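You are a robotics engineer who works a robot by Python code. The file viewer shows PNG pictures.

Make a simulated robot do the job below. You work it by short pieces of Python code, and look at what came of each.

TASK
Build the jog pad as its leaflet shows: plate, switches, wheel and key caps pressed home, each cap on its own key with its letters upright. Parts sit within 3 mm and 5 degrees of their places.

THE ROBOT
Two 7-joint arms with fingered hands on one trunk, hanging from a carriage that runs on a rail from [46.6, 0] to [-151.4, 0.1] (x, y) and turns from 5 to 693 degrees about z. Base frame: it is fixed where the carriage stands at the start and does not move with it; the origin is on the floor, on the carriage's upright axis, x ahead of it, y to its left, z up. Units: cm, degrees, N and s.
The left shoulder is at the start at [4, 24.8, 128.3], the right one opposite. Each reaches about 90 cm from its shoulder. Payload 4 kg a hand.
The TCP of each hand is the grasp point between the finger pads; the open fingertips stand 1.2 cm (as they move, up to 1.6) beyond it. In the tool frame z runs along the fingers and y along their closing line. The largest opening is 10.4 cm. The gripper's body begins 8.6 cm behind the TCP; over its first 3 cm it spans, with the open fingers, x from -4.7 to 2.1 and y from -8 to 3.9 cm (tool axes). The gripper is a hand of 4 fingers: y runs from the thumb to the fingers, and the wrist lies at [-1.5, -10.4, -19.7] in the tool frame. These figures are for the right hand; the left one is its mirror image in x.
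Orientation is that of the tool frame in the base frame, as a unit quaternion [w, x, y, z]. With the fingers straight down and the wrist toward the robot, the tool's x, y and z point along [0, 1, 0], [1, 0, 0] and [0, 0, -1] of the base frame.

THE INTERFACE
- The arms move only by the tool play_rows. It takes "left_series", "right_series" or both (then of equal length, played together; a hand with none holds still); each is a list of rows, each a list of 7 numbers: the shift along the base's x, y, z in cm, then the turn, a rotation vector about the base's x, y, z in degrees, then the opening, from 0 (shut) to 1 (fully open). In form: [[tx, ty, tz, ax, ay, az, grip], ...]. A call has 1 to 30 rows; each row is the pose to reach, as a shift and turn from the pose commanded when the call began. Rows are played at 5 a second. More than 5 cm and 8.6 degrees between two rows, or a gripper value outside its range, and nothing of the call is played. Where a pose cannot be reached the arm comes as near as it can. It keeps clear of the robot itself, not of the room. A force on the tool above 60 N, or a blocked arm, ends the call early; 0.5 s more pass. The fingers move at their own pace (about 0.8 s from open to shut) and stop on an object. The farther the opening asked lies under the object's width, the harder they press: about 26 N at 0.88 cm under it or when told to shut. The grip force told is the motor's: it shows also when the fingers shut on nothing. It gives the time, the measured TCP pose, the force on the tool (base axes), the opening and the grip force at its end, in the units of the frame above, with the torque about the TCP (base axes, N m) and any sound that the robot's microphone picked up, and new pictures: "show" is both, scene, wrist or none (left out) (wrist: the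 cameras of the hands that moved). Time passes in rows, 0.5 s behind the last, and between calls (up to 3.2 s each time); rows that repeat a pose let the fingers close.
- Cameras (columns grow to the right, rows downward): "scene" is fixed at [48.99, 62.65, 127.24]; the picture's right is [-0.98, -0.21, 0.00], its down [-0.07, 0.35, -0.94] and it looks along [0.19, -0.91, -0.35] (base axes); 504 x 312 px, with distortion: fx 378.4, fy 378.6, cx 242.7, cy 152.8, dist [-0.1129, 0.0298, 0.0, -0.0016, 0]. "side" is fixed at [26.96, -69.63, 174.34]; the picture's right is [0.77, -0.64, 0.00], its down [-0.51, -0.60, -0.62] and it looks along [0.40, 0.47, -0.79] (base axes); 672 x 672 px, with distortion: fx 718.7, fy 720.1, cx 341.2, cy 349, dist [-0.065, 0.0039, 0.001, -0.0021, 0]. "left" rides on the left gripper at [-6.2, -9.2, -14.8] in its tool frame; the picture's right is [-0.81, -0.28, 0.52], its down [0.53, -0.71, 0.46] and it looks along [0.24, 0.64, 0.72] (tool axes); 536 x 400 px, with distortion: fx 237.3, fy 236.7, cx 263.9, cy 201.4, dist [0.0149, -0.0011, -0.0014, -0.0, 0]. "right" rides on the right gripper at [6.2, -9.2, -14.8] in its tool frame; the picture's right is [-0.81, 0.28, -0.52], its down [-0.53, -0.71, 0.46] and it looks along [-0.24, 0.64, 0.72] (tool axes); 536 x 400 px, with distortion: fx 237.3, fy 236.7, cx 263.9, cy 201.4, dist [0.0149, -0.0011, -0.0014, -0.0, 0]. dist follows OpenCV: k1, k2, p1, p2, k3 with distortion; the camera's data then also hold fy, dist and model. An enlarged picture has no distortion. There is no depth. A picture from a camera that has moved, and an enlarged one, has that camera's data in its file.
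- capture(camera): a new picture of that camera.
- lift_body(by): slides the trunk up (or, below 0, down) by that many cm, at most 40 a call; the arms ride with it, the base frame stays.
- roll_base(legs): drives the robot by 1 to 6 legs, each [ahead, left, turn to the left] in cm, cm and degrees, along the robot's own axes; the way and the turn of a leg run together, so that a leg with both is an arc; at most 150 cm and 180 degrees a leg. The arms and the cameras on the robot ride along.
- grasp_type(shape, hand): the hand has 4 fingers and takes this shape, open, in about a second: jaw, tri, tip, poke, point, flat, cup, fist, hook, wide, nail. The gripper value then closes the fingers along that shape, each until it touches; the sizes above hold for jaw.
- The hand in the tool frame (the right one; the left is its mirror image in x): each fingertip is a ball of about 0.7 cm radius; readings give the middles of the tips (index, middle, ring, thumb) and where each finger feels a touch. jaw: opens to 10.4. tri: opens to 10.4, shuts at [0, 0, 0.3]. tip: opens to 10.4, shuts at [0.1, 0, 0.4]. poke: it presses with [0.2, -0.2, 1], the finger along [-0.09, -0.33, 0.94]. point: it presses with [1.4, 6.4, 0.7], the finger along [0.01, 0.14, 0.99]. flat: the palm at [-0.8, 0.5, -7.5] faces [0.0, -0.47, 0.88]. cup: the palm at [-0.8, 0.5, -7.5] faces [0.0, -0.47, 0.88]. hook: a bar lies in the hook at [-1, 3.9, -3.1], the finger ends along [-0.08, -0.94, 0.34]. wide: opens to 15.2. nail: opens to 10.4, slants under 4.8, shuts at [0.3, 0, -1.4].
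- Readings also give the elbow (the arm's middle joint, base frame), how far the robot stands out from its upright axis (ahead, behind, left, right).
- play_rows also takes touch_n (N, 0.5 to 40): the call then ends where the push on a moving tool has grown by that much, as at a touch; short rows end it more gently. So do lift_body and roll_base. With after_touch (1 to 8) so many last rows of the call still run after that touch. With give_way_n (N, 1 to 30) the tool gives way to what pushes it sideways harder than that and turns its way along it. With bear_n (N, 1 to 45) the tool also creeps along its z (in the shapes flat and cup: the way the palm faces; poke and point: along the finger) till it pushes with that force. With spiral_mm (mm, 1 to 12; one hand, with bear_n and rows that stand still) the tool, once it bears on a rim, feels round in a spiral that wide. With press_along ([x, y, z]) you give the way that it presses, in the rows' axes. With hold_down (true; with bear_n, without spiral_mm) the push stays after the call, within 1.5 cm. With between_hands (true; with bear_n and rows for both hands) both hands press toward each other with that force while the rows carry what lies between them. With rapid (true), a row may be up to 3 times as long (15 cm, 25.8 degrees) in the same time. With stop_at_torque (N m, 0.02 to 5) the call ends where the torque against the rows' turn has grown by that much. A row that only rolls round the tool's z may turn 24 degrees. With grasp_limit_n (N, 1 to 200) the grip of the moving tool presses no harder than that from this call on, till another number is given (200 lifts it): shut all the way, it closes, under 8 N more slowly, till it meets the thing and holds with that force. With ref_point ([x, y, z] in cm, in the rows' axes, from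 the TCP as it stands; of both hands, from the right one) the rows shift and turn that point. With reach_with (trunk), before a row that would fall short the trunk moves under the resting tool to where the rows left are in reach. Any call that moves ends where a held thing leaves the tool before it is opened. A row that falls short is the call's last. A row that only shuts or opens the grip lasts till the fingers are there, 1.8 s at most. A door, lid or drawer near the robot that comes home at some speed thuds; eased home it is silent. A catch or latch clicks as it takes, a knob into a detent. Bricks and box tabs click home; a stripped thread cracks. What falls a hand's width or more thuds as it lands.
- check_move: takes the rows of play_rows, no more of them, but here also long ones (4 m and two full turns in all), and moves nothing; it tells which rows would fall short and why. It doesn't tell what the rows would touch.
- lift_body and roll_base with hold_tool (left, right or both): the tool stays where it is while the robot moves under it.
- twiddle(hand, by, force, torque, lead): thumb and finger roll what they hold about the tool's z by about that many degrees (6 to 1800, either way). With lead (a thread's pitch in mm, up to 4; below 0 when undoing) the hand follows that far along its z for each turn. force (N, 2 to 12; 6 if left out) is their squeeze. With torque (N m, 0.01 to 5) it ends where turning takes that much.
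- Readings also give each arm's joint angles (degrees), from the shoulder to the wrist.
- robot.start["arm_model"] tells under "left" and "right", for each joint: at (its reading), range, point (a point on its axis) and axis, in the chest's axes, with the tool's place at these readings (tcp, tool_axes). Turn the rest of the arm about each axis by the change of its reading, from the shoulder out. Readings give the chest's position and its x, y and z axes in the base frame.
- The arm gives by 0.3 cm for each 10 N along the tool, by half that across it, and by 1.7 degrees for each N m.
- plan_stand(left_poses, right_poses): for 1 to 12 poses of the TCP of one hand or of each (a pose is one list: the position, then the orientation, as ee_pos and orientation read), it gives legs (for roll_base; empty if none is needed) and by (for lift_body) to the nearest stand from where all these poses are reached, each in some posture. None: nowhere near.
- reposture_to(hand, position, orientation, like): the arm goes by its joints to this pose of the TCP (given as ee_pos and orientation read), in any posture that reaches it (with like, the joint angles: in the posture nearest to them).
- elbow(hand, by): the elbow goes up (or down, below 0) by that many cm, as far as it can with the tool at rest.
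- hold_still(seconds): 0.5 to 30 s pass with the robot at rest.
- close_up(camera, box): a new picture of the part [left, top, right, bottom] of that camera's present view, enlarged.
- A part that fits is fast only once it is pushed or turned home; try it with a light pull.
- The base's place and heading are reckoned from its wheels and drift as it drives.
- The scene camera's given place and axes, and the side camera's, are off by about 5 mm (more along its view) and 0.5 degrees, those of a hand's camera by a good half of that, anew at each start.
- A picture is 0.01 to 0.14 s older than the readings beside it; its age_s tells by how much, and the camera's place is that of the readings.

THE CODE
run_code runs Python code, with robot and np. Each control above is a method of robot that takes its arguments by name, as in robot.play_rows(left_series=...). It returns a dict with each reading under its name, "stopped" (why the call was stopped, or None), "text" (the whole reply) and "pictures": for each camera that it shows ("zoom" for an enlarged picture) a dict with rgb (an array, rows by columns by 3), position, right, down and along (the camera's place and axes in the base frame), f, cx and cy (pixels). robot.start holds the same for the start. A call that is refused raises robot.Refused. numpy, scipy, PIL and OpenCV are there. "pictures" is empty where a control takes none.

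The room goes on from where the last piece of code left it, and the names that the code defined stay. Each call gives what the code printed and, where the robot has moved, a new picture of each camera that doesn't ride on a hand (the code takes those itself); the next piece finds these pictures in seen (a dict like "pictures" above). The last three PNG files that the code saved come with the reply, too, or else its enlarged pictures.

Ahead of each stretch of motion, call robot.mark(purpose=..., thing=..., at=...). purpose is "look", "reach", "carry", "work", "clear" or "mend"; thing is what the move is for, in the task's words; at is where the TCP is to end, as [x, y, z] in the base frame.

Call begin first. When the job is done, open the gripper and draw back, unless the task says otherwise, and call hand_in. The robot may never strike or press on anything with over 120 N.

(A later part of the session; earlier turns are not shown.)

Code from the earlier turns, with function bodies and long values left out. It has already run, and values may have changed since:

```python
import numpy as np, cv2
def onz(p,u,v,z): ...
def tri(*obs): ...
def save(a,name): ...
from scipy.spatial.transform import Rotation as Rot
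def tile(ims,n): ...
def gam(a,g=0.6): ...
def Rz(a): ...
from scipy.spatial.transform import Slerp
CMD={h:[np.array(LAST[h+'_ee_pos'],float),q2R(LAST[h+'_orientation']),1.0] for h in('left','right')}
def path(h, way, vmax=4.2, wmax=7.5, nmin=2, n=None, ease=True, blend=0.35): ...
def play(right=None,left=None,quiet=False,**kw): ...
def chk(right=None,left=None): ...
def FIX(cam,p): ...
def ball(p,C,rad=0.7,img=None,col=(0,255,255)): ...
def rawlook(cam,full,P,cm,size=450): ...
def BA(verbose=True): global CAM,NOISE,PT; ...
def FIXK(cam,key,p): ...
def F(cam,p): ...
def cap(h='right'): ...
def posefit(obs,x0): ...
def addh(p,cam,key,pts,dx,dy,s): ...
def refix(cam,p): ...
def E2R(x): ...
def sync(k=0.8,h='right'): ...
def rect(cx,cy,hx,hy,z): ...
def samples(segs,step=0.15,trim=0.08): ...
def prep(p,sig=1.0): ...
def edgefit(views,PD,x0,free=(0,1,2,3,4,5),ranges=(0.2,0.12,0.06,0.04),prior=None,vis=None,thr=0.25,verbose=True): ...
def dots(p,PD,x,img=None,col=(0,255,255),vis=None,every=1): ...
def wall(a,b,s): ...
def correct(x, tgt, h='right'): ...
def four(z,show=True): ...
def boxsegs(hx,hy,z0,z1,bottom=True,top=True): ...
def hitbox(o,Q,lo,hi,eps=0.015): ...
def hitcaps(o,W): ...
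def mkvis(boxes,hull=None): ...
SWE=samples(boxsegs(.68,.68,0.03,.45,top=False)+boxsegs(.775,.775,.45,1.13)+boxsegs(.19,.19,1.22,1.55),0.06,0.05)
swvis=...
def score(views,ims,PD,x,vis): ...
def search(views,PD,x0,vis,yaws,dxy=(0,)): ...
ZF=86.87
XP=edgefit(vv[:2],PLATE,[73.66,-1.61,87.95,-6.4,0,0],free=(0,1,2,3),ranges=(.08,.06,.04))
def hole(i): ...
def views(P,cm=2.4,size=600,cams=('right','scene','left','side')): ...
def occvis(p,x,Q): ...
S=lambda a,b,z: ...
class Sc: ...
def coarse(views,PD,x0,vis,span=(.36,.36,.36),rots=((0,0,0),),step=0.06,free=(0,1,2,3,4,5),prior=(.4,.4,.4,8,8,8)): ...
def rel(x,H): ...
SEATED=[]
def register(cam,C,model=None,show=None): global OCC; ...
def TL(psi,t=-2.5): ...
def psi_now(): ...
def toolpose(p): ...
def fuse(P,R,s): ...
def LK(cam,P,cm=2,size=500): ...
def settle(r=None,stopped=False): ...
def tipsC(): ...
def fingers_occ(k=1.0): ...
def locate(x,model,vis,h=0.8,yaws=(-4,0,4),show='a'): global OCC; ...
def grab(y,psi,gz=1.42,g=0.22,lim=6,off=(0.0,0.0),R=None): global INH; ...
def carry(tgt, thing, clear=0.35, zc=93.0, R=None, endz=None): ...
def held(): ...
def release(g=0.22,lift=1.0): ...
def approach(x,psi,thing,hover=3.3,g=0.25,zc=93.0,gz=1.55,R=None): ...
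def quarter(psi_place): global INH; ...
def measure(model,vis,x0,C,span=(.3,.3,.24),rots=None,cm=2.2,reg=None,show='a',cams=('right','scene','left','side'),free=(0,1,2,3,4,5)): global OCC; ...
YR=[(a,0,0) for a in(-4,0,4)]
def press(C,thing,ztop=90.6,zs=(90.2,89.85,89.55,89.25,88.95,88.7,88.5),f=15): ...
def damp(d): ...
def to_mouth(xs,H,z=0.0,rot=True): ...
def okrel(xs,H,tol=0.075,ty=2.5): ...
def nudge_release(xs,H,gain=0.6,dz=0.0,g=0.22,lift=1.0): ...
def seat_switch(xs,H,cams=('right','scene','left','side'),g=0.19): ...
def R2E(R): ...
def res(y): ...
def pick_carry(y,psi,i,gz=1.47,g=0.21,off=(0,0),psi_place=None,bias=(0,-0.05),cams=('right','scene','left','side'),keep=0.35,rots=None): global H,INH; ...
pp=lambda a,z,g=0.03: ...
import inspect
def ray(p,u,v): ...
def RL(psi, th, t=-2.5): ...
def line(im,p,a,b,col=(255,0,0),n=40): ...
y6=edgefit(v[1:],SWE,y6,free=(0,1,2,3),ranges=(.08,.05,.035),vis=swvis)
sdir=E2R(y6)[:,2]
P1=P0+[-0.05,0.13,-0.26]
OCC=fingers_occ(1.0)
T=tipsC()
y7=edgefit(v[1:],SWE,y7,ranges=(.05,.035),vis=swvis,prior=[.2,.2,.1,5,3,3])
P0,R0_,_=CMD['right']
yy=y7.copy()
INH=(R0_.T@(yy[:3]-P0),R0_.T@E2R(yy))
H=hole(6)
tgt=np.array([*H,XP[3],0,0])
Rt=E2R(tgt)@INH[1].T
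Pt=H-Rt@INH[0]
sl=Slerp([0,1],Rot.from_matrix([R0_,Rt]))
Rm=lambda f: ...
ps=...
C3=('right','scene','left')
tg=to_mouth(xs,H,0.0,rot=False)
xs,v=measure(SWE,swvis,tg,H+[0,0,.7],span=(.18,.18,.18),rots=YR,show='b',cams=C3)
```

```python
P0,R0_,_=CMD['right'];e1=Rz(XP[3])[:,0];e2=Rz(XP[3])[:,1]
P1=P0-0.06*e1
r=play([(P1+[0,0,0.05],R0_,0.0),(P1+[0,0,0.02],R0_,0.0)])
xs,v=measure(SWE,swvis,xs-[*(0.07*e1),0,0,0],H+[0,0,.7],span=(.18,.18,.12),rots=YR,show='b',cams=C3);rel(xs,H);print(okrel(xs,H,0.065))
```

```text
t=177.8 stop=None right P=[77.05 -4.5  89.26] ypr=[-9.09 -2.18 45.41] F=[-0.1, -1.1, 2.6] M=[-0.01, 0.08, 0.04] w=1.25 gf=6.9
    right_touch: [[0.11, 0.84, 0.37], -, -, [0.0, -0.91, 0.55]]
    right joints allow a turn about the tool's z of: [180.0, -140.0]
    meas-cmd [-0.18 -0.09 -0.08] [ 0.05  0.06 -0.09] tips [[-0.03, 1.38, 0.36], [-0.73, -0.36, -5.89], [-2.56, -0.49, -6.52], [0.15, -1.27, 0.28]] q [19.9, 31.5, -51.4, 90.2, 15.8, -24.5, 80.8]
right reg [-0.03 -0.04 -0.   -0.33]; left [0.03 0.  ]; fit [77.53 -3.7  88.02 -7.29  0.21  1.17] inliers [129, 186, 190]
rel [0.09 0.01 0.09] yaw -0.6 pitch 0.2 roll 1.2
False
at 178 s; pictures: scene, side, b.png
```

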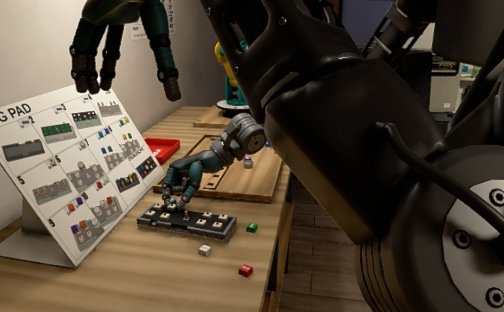

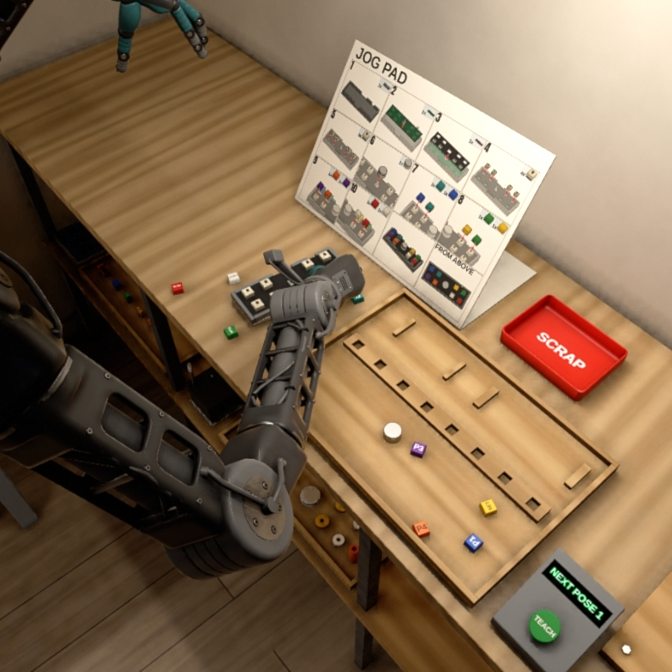

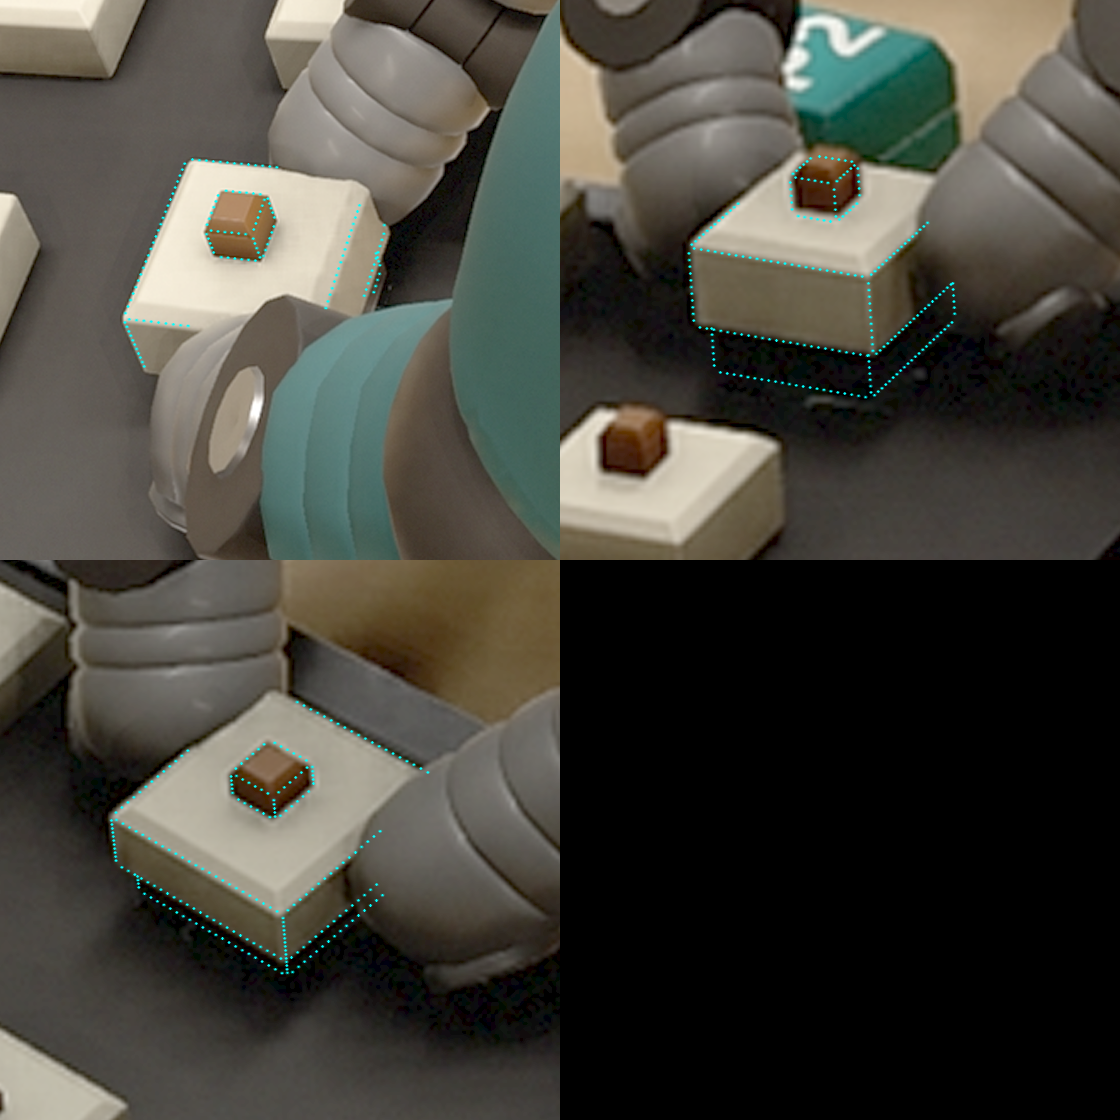

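```python
P0,R0_,_=CMD['right'];P1=P0-0.04*e1+0.01*e2+[0,0,0.02]
r=play([(P1,R0_,0.0),(P1,R0_,0.14),(P1+[0,0,.03],R0_,0.17),(P1+[0,0,0.3],R0_,0.19),(P1+[0,0,0.9],R0_,0.19)])
xs,v=measure(SWE,swvis,[*(H+[0,0,-.3]),XP[3],0,0],H+[0,0,.6],span=(.12,.12,.3),rots=[(0,0,0)],cams=C3);rel(xs,H)
```

```text
t=179.3 stop=None right P=[77.07 -4.29 89.99] ypr=[-8.95 -2.08 45.21] F=[-0.4, 0.2, 0.5] M=[-0.02, -0.05, -0.03] w=1.96 gf=0.0
    right joints allow a turn about the tool's z of: [170.0, -330.0]
    meas-cmd [-0.08  0.16 -0.28] [-0.12  0.19  0.04] tips [[0.01, 1.67, 0.37], [-0.84, -0.38, -5.2], [-2.43, -0.62, -5.8], [-0.03, -1.79, 0.38]] q [20.7, 32.5, -52.2, 91.8, 15.1, -25.6, 82.7]
right reg [-0.08  0.1  -0.13 -0.3 ]; left [ 0.02 -0.  ]; fit [77.5  -3.69 87.46 -6.63 -0.69  0.7 ] inliers [136, 198, 256]
rel [ 0.06  0.02 -0.47] yaw 0.0 pitch -0.7 roll 0.7
at 179 s; pictures: scene, side, a.png
```

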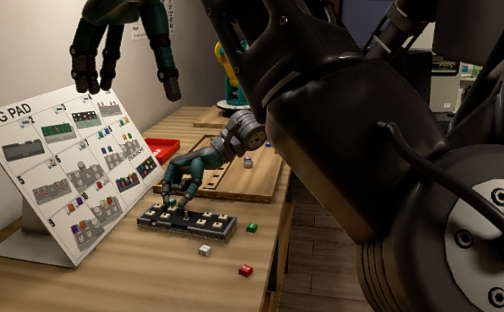

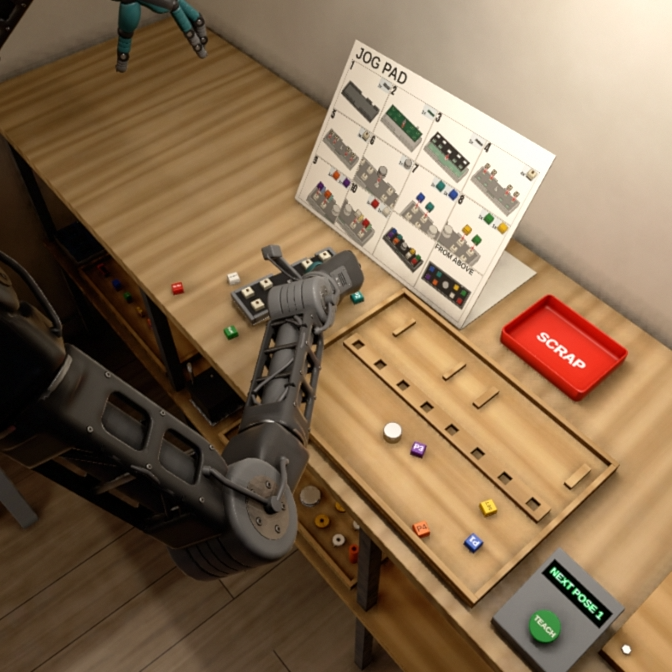

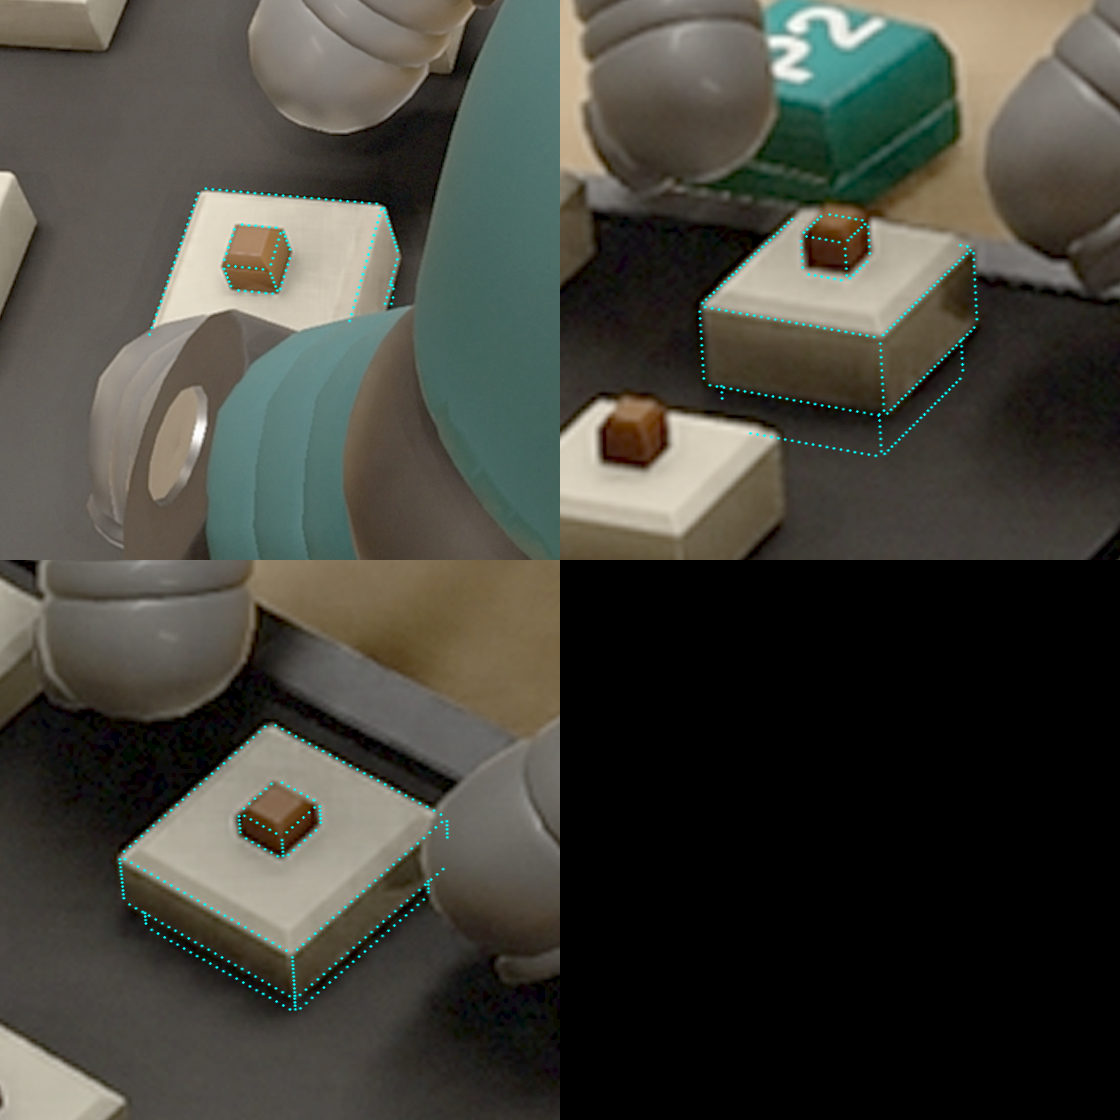

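```python
robot.mark(purpose='work',thing='switch',at=[float(xs[0]),float(xs[1]),89.7])
Rv=TL(-7);c=xs[:2]-(Rv@np.array([0.05,-0.05,0]))[:2]
ps=path('right',[(np.r_[c,90.85],Rv,0.03)],wmax=8)
r=play(ps+[(np.r_[c,z],Rv,0.03) for z in (90.55,90.2,89.85,89.55,89.25,88.95,88.7,88.5)],touch_n=15,grasp_limit_n=8);settle(stopped=True)
print('snap' in r['text']);SEATED.append((xs.copy(),0.9))
v=views(xs[:3]+[0,0,1.2],2.6,560);save(tile([gam(p['rgb'],.55) for p in v],2),'a')
```

```text
t=182.9 stop=stopped in row 15 (right hand): the force on the tool changed by as much as was asked; the commanded pose now lies on the row's line, as far along as the tool got right P=[77.6  -3.48 89.9 ] ypr=[-7.13 -2.35  0.07] F=[-0.5, -0.8, 2.4] M=[-0.03, 0.03, -0.02] w=0.3 gf=0.0
    right_touch: [-, -, -, [0.01, -0.82, 0.9]]
    right joints allow a turn about the tool's z of: [100.0, -150.0]
    heard: snap
    stopped in row 15 (right hand): the force on the tool changed by as much as was asked; the commanded pose now lies on the row's line, as far along as the tool got
    meas-cmd [0.06 0.26 1.4 ] [ 0.08  0.14 -0.13] tips [[0.13, 0.92, 0.38], [-0.9, -0.46, -4.72], [-2.47, -0.68, -5.53], [0.0, -1.04, 0.33]] q [35.6, 18.3, -63.7, 87.7, 2.8, -74.0, 69.8]
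True
at 183 s; pictures: scene, side, a.png
```

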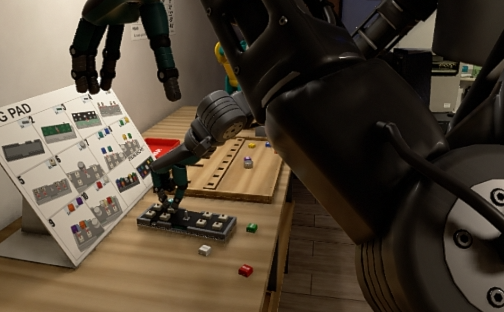

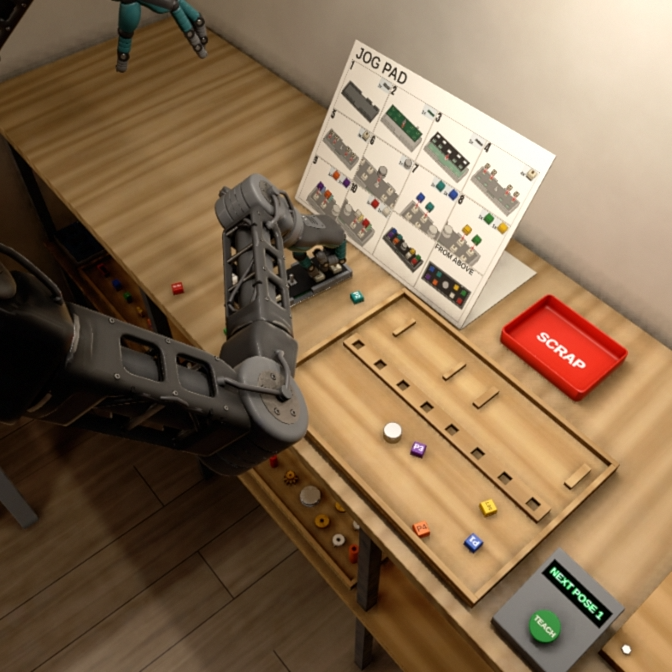

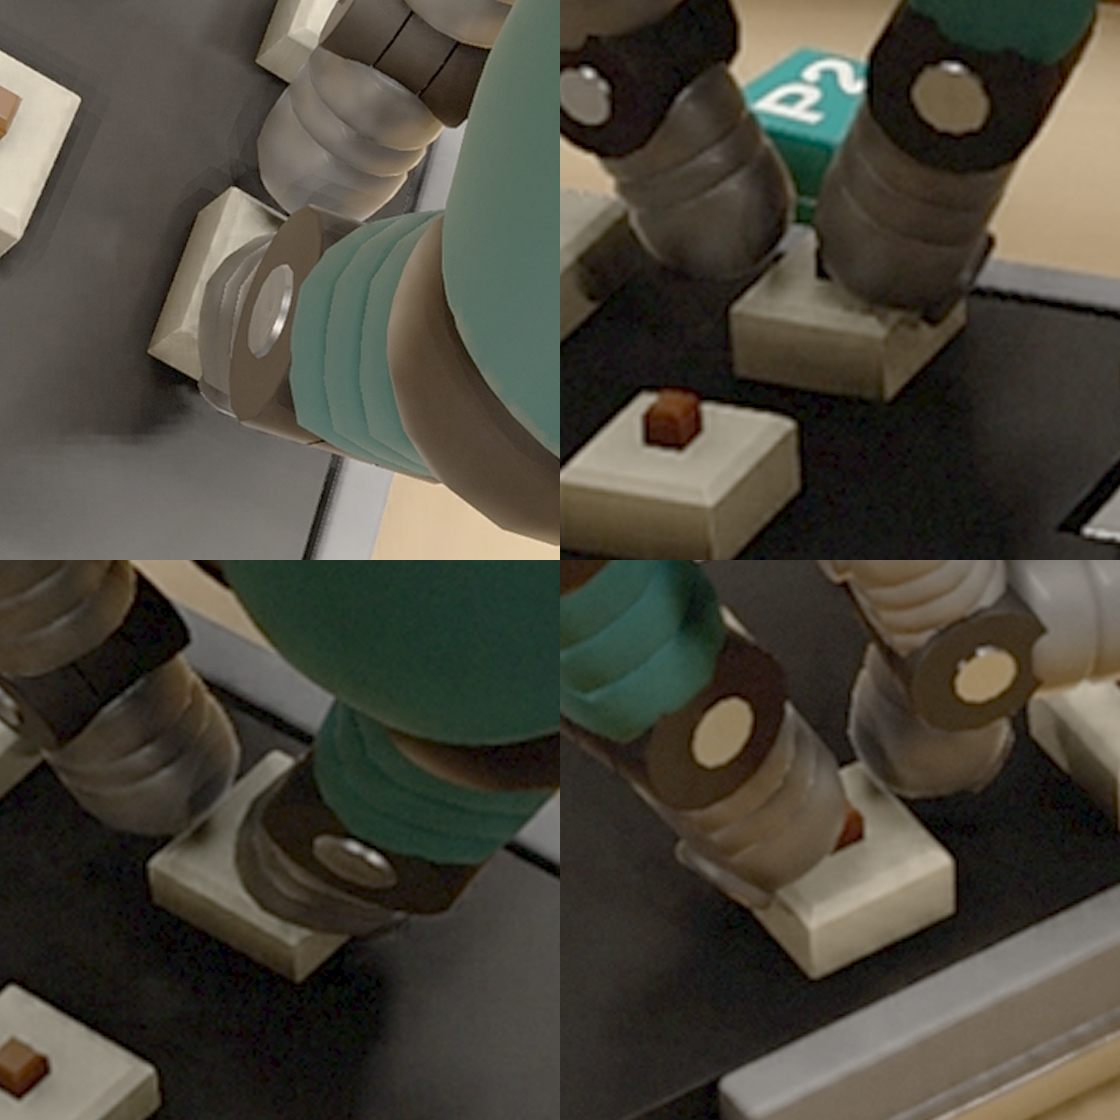

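```python
WV=[LK('side',[66.67,-33.44,87.7],2.6,600),LK('scene',[66.67,-33.44,87.7],2.6,600)]
SH=[LK('scene',[73.62,-1.54,88.8],1.8,600),LK('right',[73.62,-1.54,88.8],1.8,600),LK('left',[73.62,-1.54,88.8],1.8,600),LK('side',[73.62,-1.54,88.8],1.8,600)]
save(tile([gam(p['rgb'],.7) for p in WV+SH],3),'a')
r=robot.close_up(camera='side',box=[320,120,500,300]);save(r['pictures']['zoom']['rgb'],'b')
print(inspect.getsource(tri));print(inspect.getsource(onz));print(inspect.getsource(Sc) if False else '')
```

```text
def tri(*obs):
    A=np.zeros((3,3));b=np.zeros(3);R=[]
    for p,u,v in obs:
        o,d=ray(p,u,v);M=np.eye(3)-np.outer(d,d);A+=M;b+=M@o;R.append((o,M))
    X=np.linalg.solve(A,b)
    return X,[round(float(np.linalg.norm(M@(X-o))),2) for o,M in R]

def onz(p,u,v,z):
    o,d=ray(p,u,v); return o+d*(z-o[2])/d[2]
at 183 s; pictures: a.png, b.png
```

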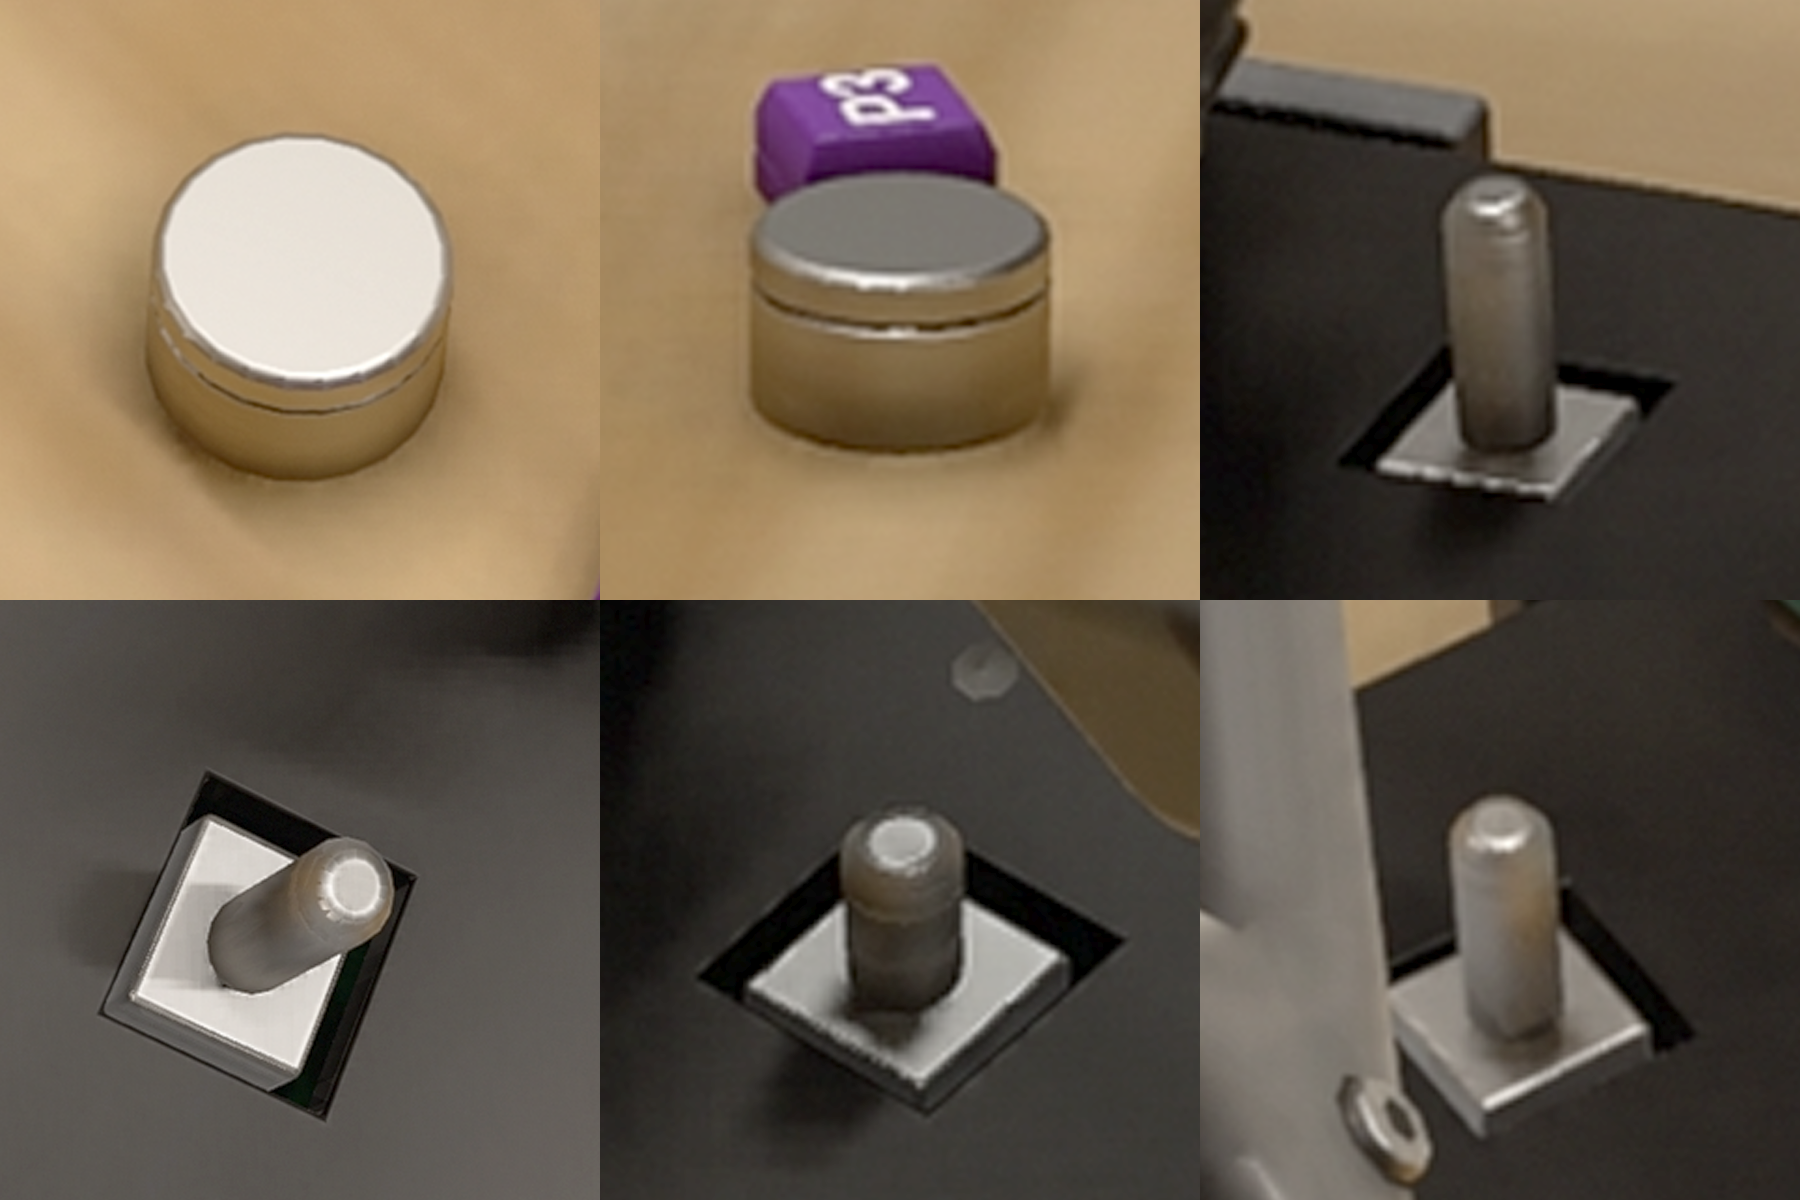

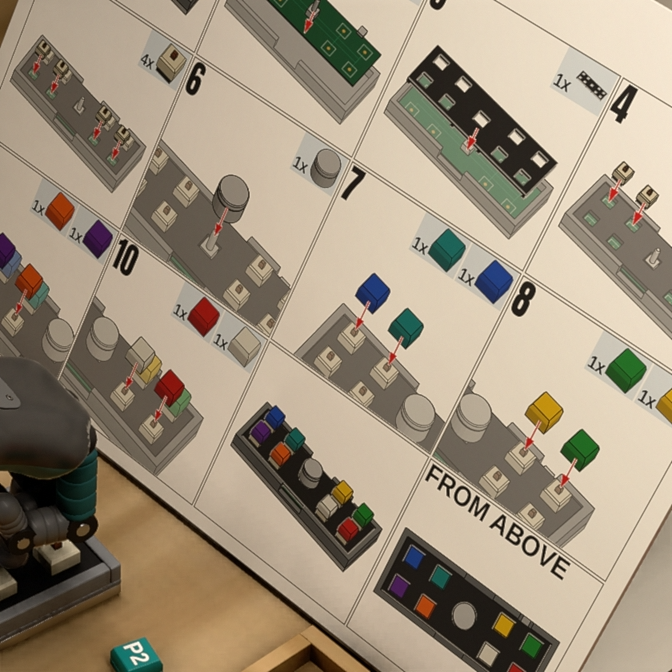

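```python
def ray(p,u,v):
    xy=np.array([(u-p['cx'])/p['f'],(v-p['cy'])/p.get('fy',p['f'])])
    if p.get('dist') is not None:
        xy=cv2.undistortPoints(np.array([[[u,v]]],float),np.array([[p['f'],0,p['cx']],[0,p.get('fy',p['f']),p['cy']],[0,0,1.]]),np.array(p['dist'],float))[0,0]
    d=p['along']+p['right']*xy[0]+p['down']*xy[1];return np.array(p['position']),d/np.linalg.norm(d)
def cylmodel(circs,sil,n=60):
    # circs: (r,z,kind) kind 0: front half only, 1: whole, 2: back half only ; sil: (r,z0,z1)
    P=[];D=[];K=[]
    for r,z,k in circs:
        for a in np.linspace(0,2*np.pi,n,endpoint=False):P.append([r*np.cos(a),r*np.sin(a),z]);D.append([-np.sin(a),np.cos(a),0]);K.append(k)
    for r,z0,z1 in sil:
        for a in np.linspace(0,2*np.pi,72,endpoint=False):
            for z in np.arange(z0,z1,0.1):P.append([r*np.cos(a),r*np.sin(a),z]);D.append([0,0,1]);K.append(3)
    P=np.array(P);D=np.array(D,float);K=np.array(K)
    def vis(p,x,Q):
        R=E2R(x);o=(p['position']-x[:3])@R;w=o[:2]-Q[:,:2];w/=np.linalg.norm(w,axis=1)[:,None];c=(w*Q[:,:2]).sum(1)/np.linalg.norm(Q[:,:2],axis=1)
        m=((K==0)&(c>0.1))|(K==1)|((K==2)&(c<0))|((K==3)&(np.abs(c)<0.0436))
        if OCC:m&=~hitcaps(p['position'],Q@R.T+x[:3])
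        return m
    return (P,D),vis
OCC=[]
for r_,h_ in((1.3,1.5),):
    WHE,whvis=cylmodel([(r_,0.01,0),(r_,1.09,0),(r_-0.02,h_-0.04,2),(r_-0.09,h_,0)],[(r_,0.1,1.4)])
    XW=edgefit(WV,WHE,[66.67,-33.44,ZF,0,0,0],free=(0,1,2),ranges=(.1,.06,.035),vis=whvis)
SHM,shvis=cylmodel([(0.3,0.0,0),(0.15,1.5,1)],[(0.3,0.1,1.3)],n=24)
OCC=fingers_occ(1.0)
SHv=[SH[0],register('right',XP[:3])(SH[1]),SH[2],SH[3]]
XSH=edgefit(SHv,SHM,[73.62,-1.56,87.97,0,0,0],free=(0,1,2,4,5),ranges=(.1,.06,.035),vis=shvis,prior=[.3,.3,.3,1,2,2]);rel(XSH,XP[:3])
for p in SHv: print(edgefit([p],SHM,XSH,free=(0,1),ranges=(.06,.035),vis=shvis,verbose=False)[:2])
save(tile([dots(p,WHE,XW,vis=whvis) for p in WV]+[dots(p,SHM,XSH,vis=shvis) for p in SHv],3),'a')
```

```text
fit [ 66.67 -33.41  86.86   0.     0.     0.  ] inliers [117, 107]
right reg [ 0.04  0.05  0.13 -0.03]; fit [73.63 -1.56 87.93  0.    0.57  0.86] inliers [52, 58, 54, 50]
rel [-0.04  0.09  0.  ] yaw 6.7 pitch 0.6 roll 0.9
[73.64 -1.56]
[73.63 -1.56]
[73.63 -1.56]
[73.63 -1.57]
at 183 s; pictures: a.png
```

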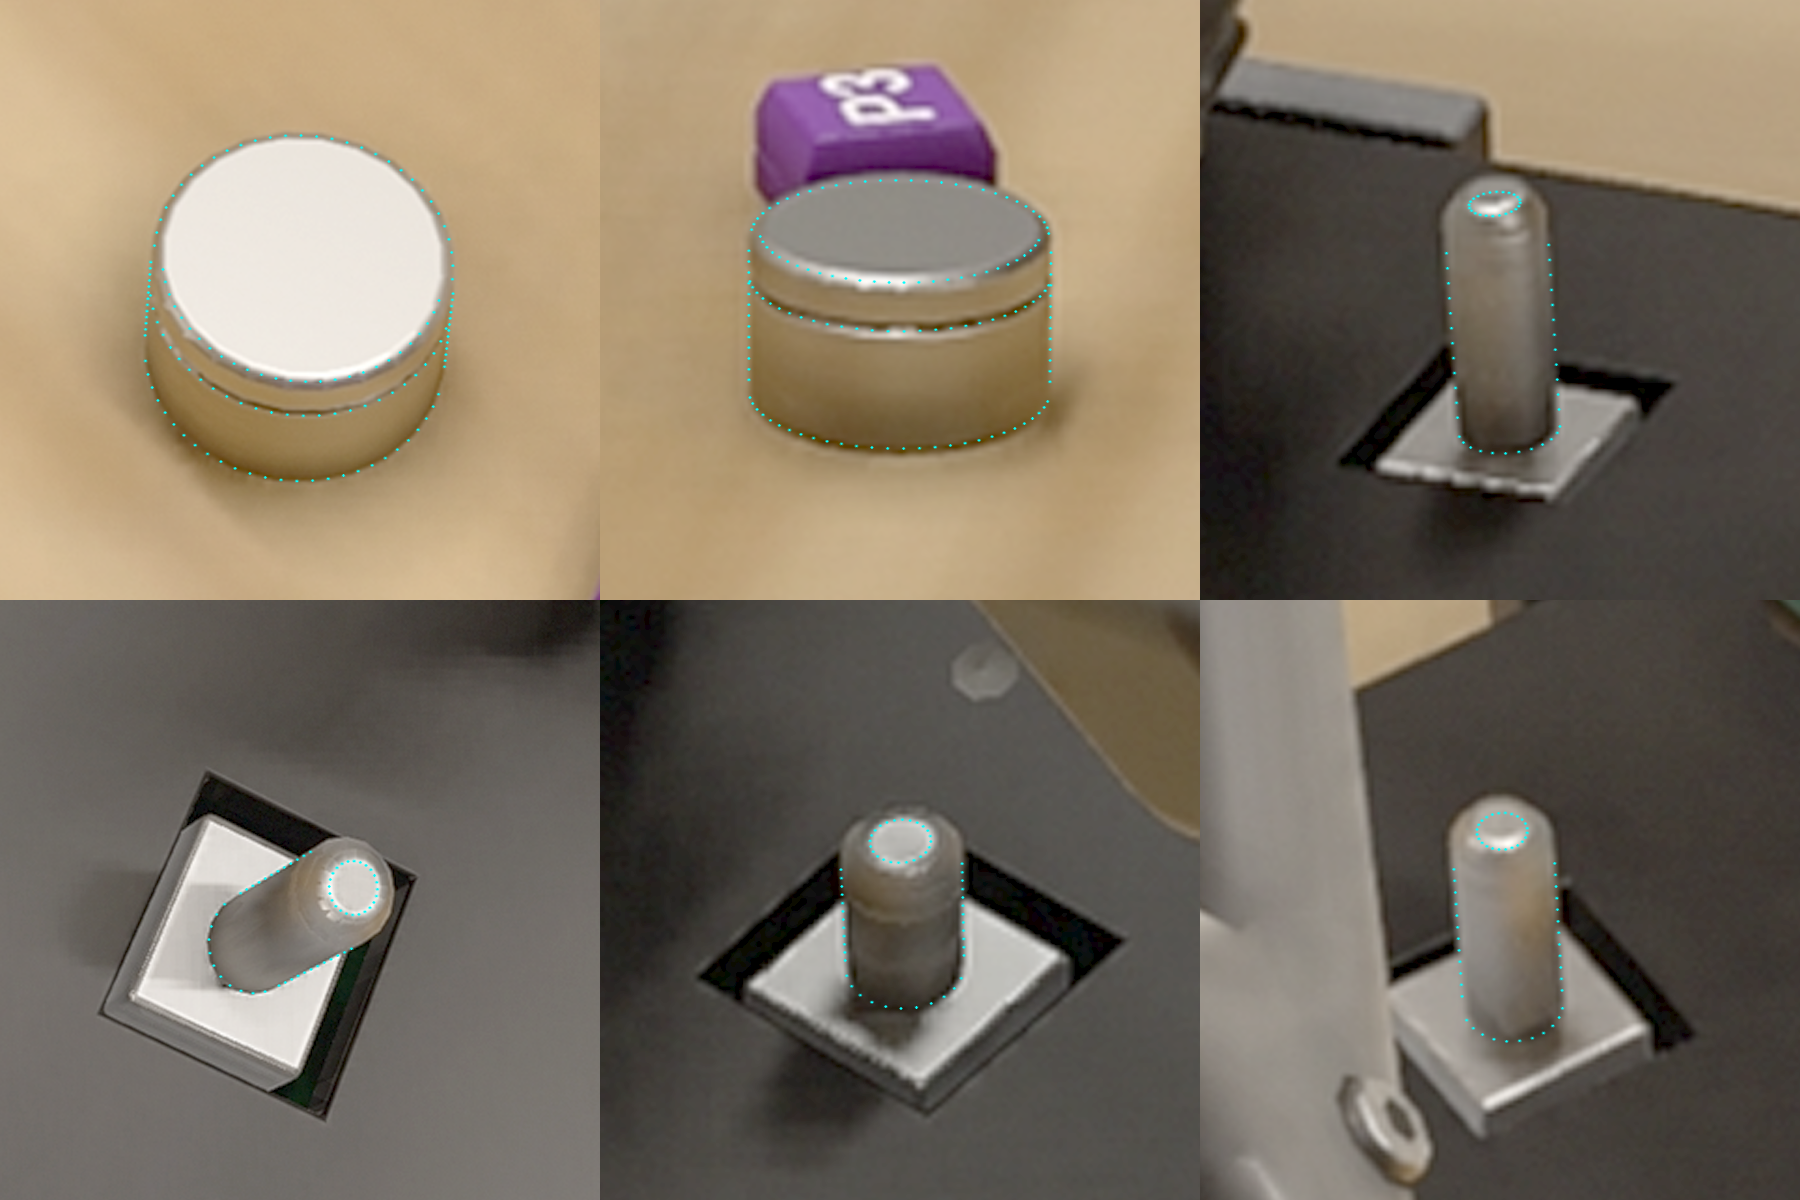

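```python
SHT=np.array([73.642,-1.575,89.45])
r=approach(XW,-5,'wheel',hover=3.2,g=0.34,gz=1.4)
OCC=fingers_occ(1.05);p=LK('right',XW[:3]+[0,0,.9],2.8,700)
yw=coarse([p],WHE,XW,whvis,(.42,.42,0),[(0,0,0)],free=(0,1));yw=edgefit([p],WHE,yw,free=(0,1),ranges=(.05,.035),vis=whvis);print(yw-XW,CMD['right'][0])
T=tipsC();o=[LK(c,XW[:3]+[0,0,1.8],3.8,700) for c in('scene',)]
save(tile([dots(p,WHE,yw,vis=whvis)]+[ball(q,T[3],.75,ball(q,T[0])) for q in o],2),'a')
```

```text
t=185.2 stop=None right P=[ 66.57 -33.56  90.  ] ypr=[-4.71 -2.59  0.11] F=[-1.3, -0.2, -0.1] M=[0.01, -0.01, -0.01] w=3.22 gf=0.1
    right joints allow a turn about the tool's z of: [120.0, -30.0]
    meas-cmd [-0.1  -0.15 -0.06] [ 0.1 -0.1  0.3] tips [[-0.05, 2.44, 0.5], [-0.9, -0.46, -4.72], [-2.47, -0.68, -5.53], [0.0, -2.6, 0.33]] q [13.2, 71.2, -52.0, 116.0, 12.8, -46.9, 73.0]
fit [ 66.57 -33.45  86.86   0.     0.     0.  ] inliers [86]
[-0.1  -0.03  0.    0.    0.    0.  ] [ 66.65 -33.52  90.03]
at 185 s; pictures: scene, side, a.png
```

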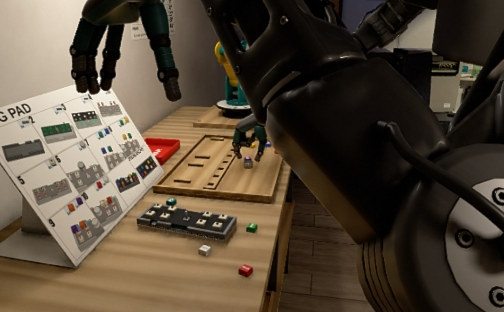

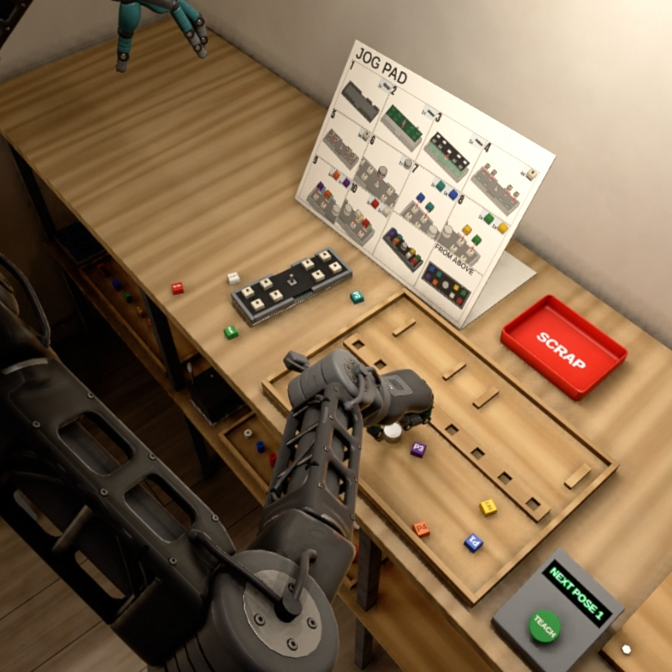

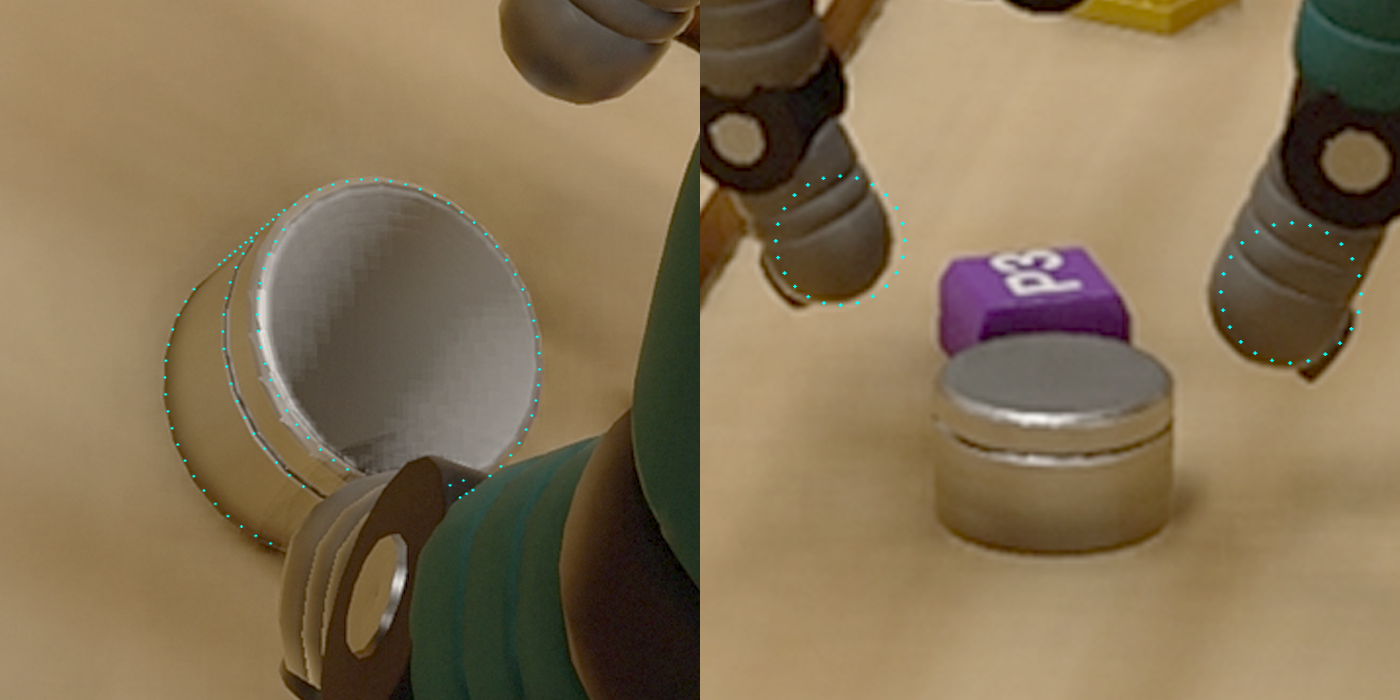

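```python
r=grab(yw,-5,gz=1.45,g=0.32,lim=8)
if 2.0<r['right_width']<2.9:
    r=carry([*SHT,0,0,0],'wheel',clear=0.4,zc=93.3)
    xw,v=measure(WHE,whvis,held(),SHT+[0,0,1],cm=2.8,free=(0,1,2,4,5),rots=[(0,0,0),(0,3,0),(0,-3,0),(0,0,3),(0,0,-3)]);print(xw[:3]-SHT,xw[3:])
```

```text
t=187.7 stop=None right P=[ 66.43 -33.51  88.25] ypr=[-5.1  -2.03 -0.15] F=[0.2, -0.2, 0.6] M=[0.01, 0.0, -0.03] w=1.89 gf=7.7
    right_touch: [[0.09, 1.26, 0.28], -, -, [0.07, -1.32, 0.21]]
    right joints allow a turn about the tool's z of: [130.0, -30.0]
    meas-cmd [-0.14 -0.   -0.06] [-0.11  0.48 -0.11] tips [[0.08, 1.6, 0.48], [-0.93, -0.33, -5.18], [-2.52, -0.73, -6.09], [-0.06, -1.81, 0.27]] q [13.9, 69.5, -54.2, 113.8, 11.1, -46.7, 74.2]
at 188 s; pictures: scene, side
```

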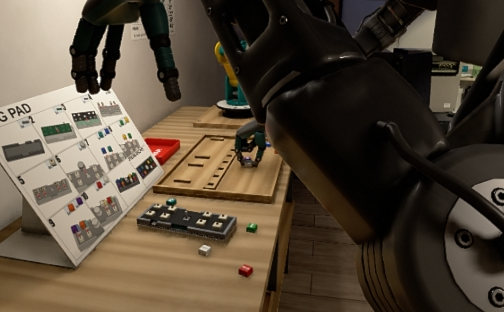

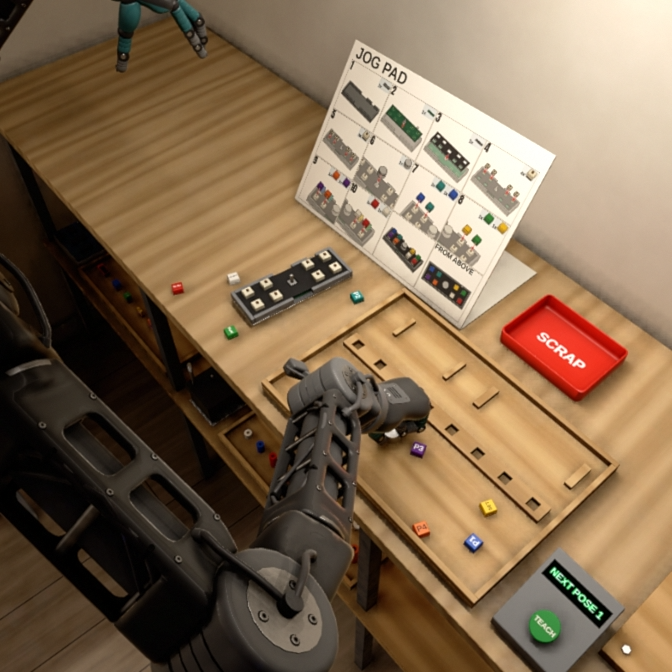

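```python
OCC=fingers_occ(1.0);p=LK('right',XW[:3]+[0,0,.9],2.8,700);yq=edgefit([p],WHE,yw,free=(0,1),ranges=(.15,.08,.04),vis=whvis);print(yq-yw);save(dots(p,WHE,yq,vis=whvis),'b')
if np.linalg.norm((yq-yw)[:2])<0.35:
    P0,R0_,_=CMD['right'];INH=(R0_.T@(yq[:3]-P0),R0_.T@E2R(yq))
    r=carry([*SHT,0,0,0],'wheel',clear=0.4,zc=93.3)
    xw,v=measure(WHE,whvis,held(),SHT+[0,0,1],cm=2.8,free=(0,1,2,4,5),rots=[(0,0,0),(0,3,0),(0,-3,0),(0,0,3),(0,0,-3)]);print(xw[:3]-SHT,xw[3:])
```

```text
fit [ 66.66 -33.55  86.86   0.     0.     0.  ] inliers [52]
[ 0.09 -0.1   0.    0.    0.    0.  ]
t=190.6 stop=None right P=[73.51 -1.69 91.42] ypr=[-5.11 -2.35  0.02] F=[-0.3, 1.0, 0.2] M=[-0.03, -0.02, -0.02] w=1.89 gf=8.3
    right_touch: [[0.1, 1.2, 0.29], -, -, [0.05, -1.27, 0.15]]
    right joints allow a turn about the tool's z of: [80.0, -220.0]
    meas-cmd [-0.04 -0.15  0.12] [ 0.04  0.15 -0.11] tips [[0.08, 1.6, 0.48], [-0.87, -0.25, -5.78], [-2.51, -0.39, -6.55], [-0.06, -1.81, 0.27]] q [33.1, 18.9, -64.8, 95.6, 1.0, -79.1, 70.1]
right reg [-0.03  0.08  0.19 -0.24]; left [ 0.02 -0.  ]; fit [73.7  -1.58 90.06 -0.05 -1.91 -1.1 ] inliers [57, 73, 78, 84]
[ 0.05 -0.    0.61] [-0.05 -1.91 -1.1 ]
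at 191 s; pictures: scene, side, b.png, a.png
```

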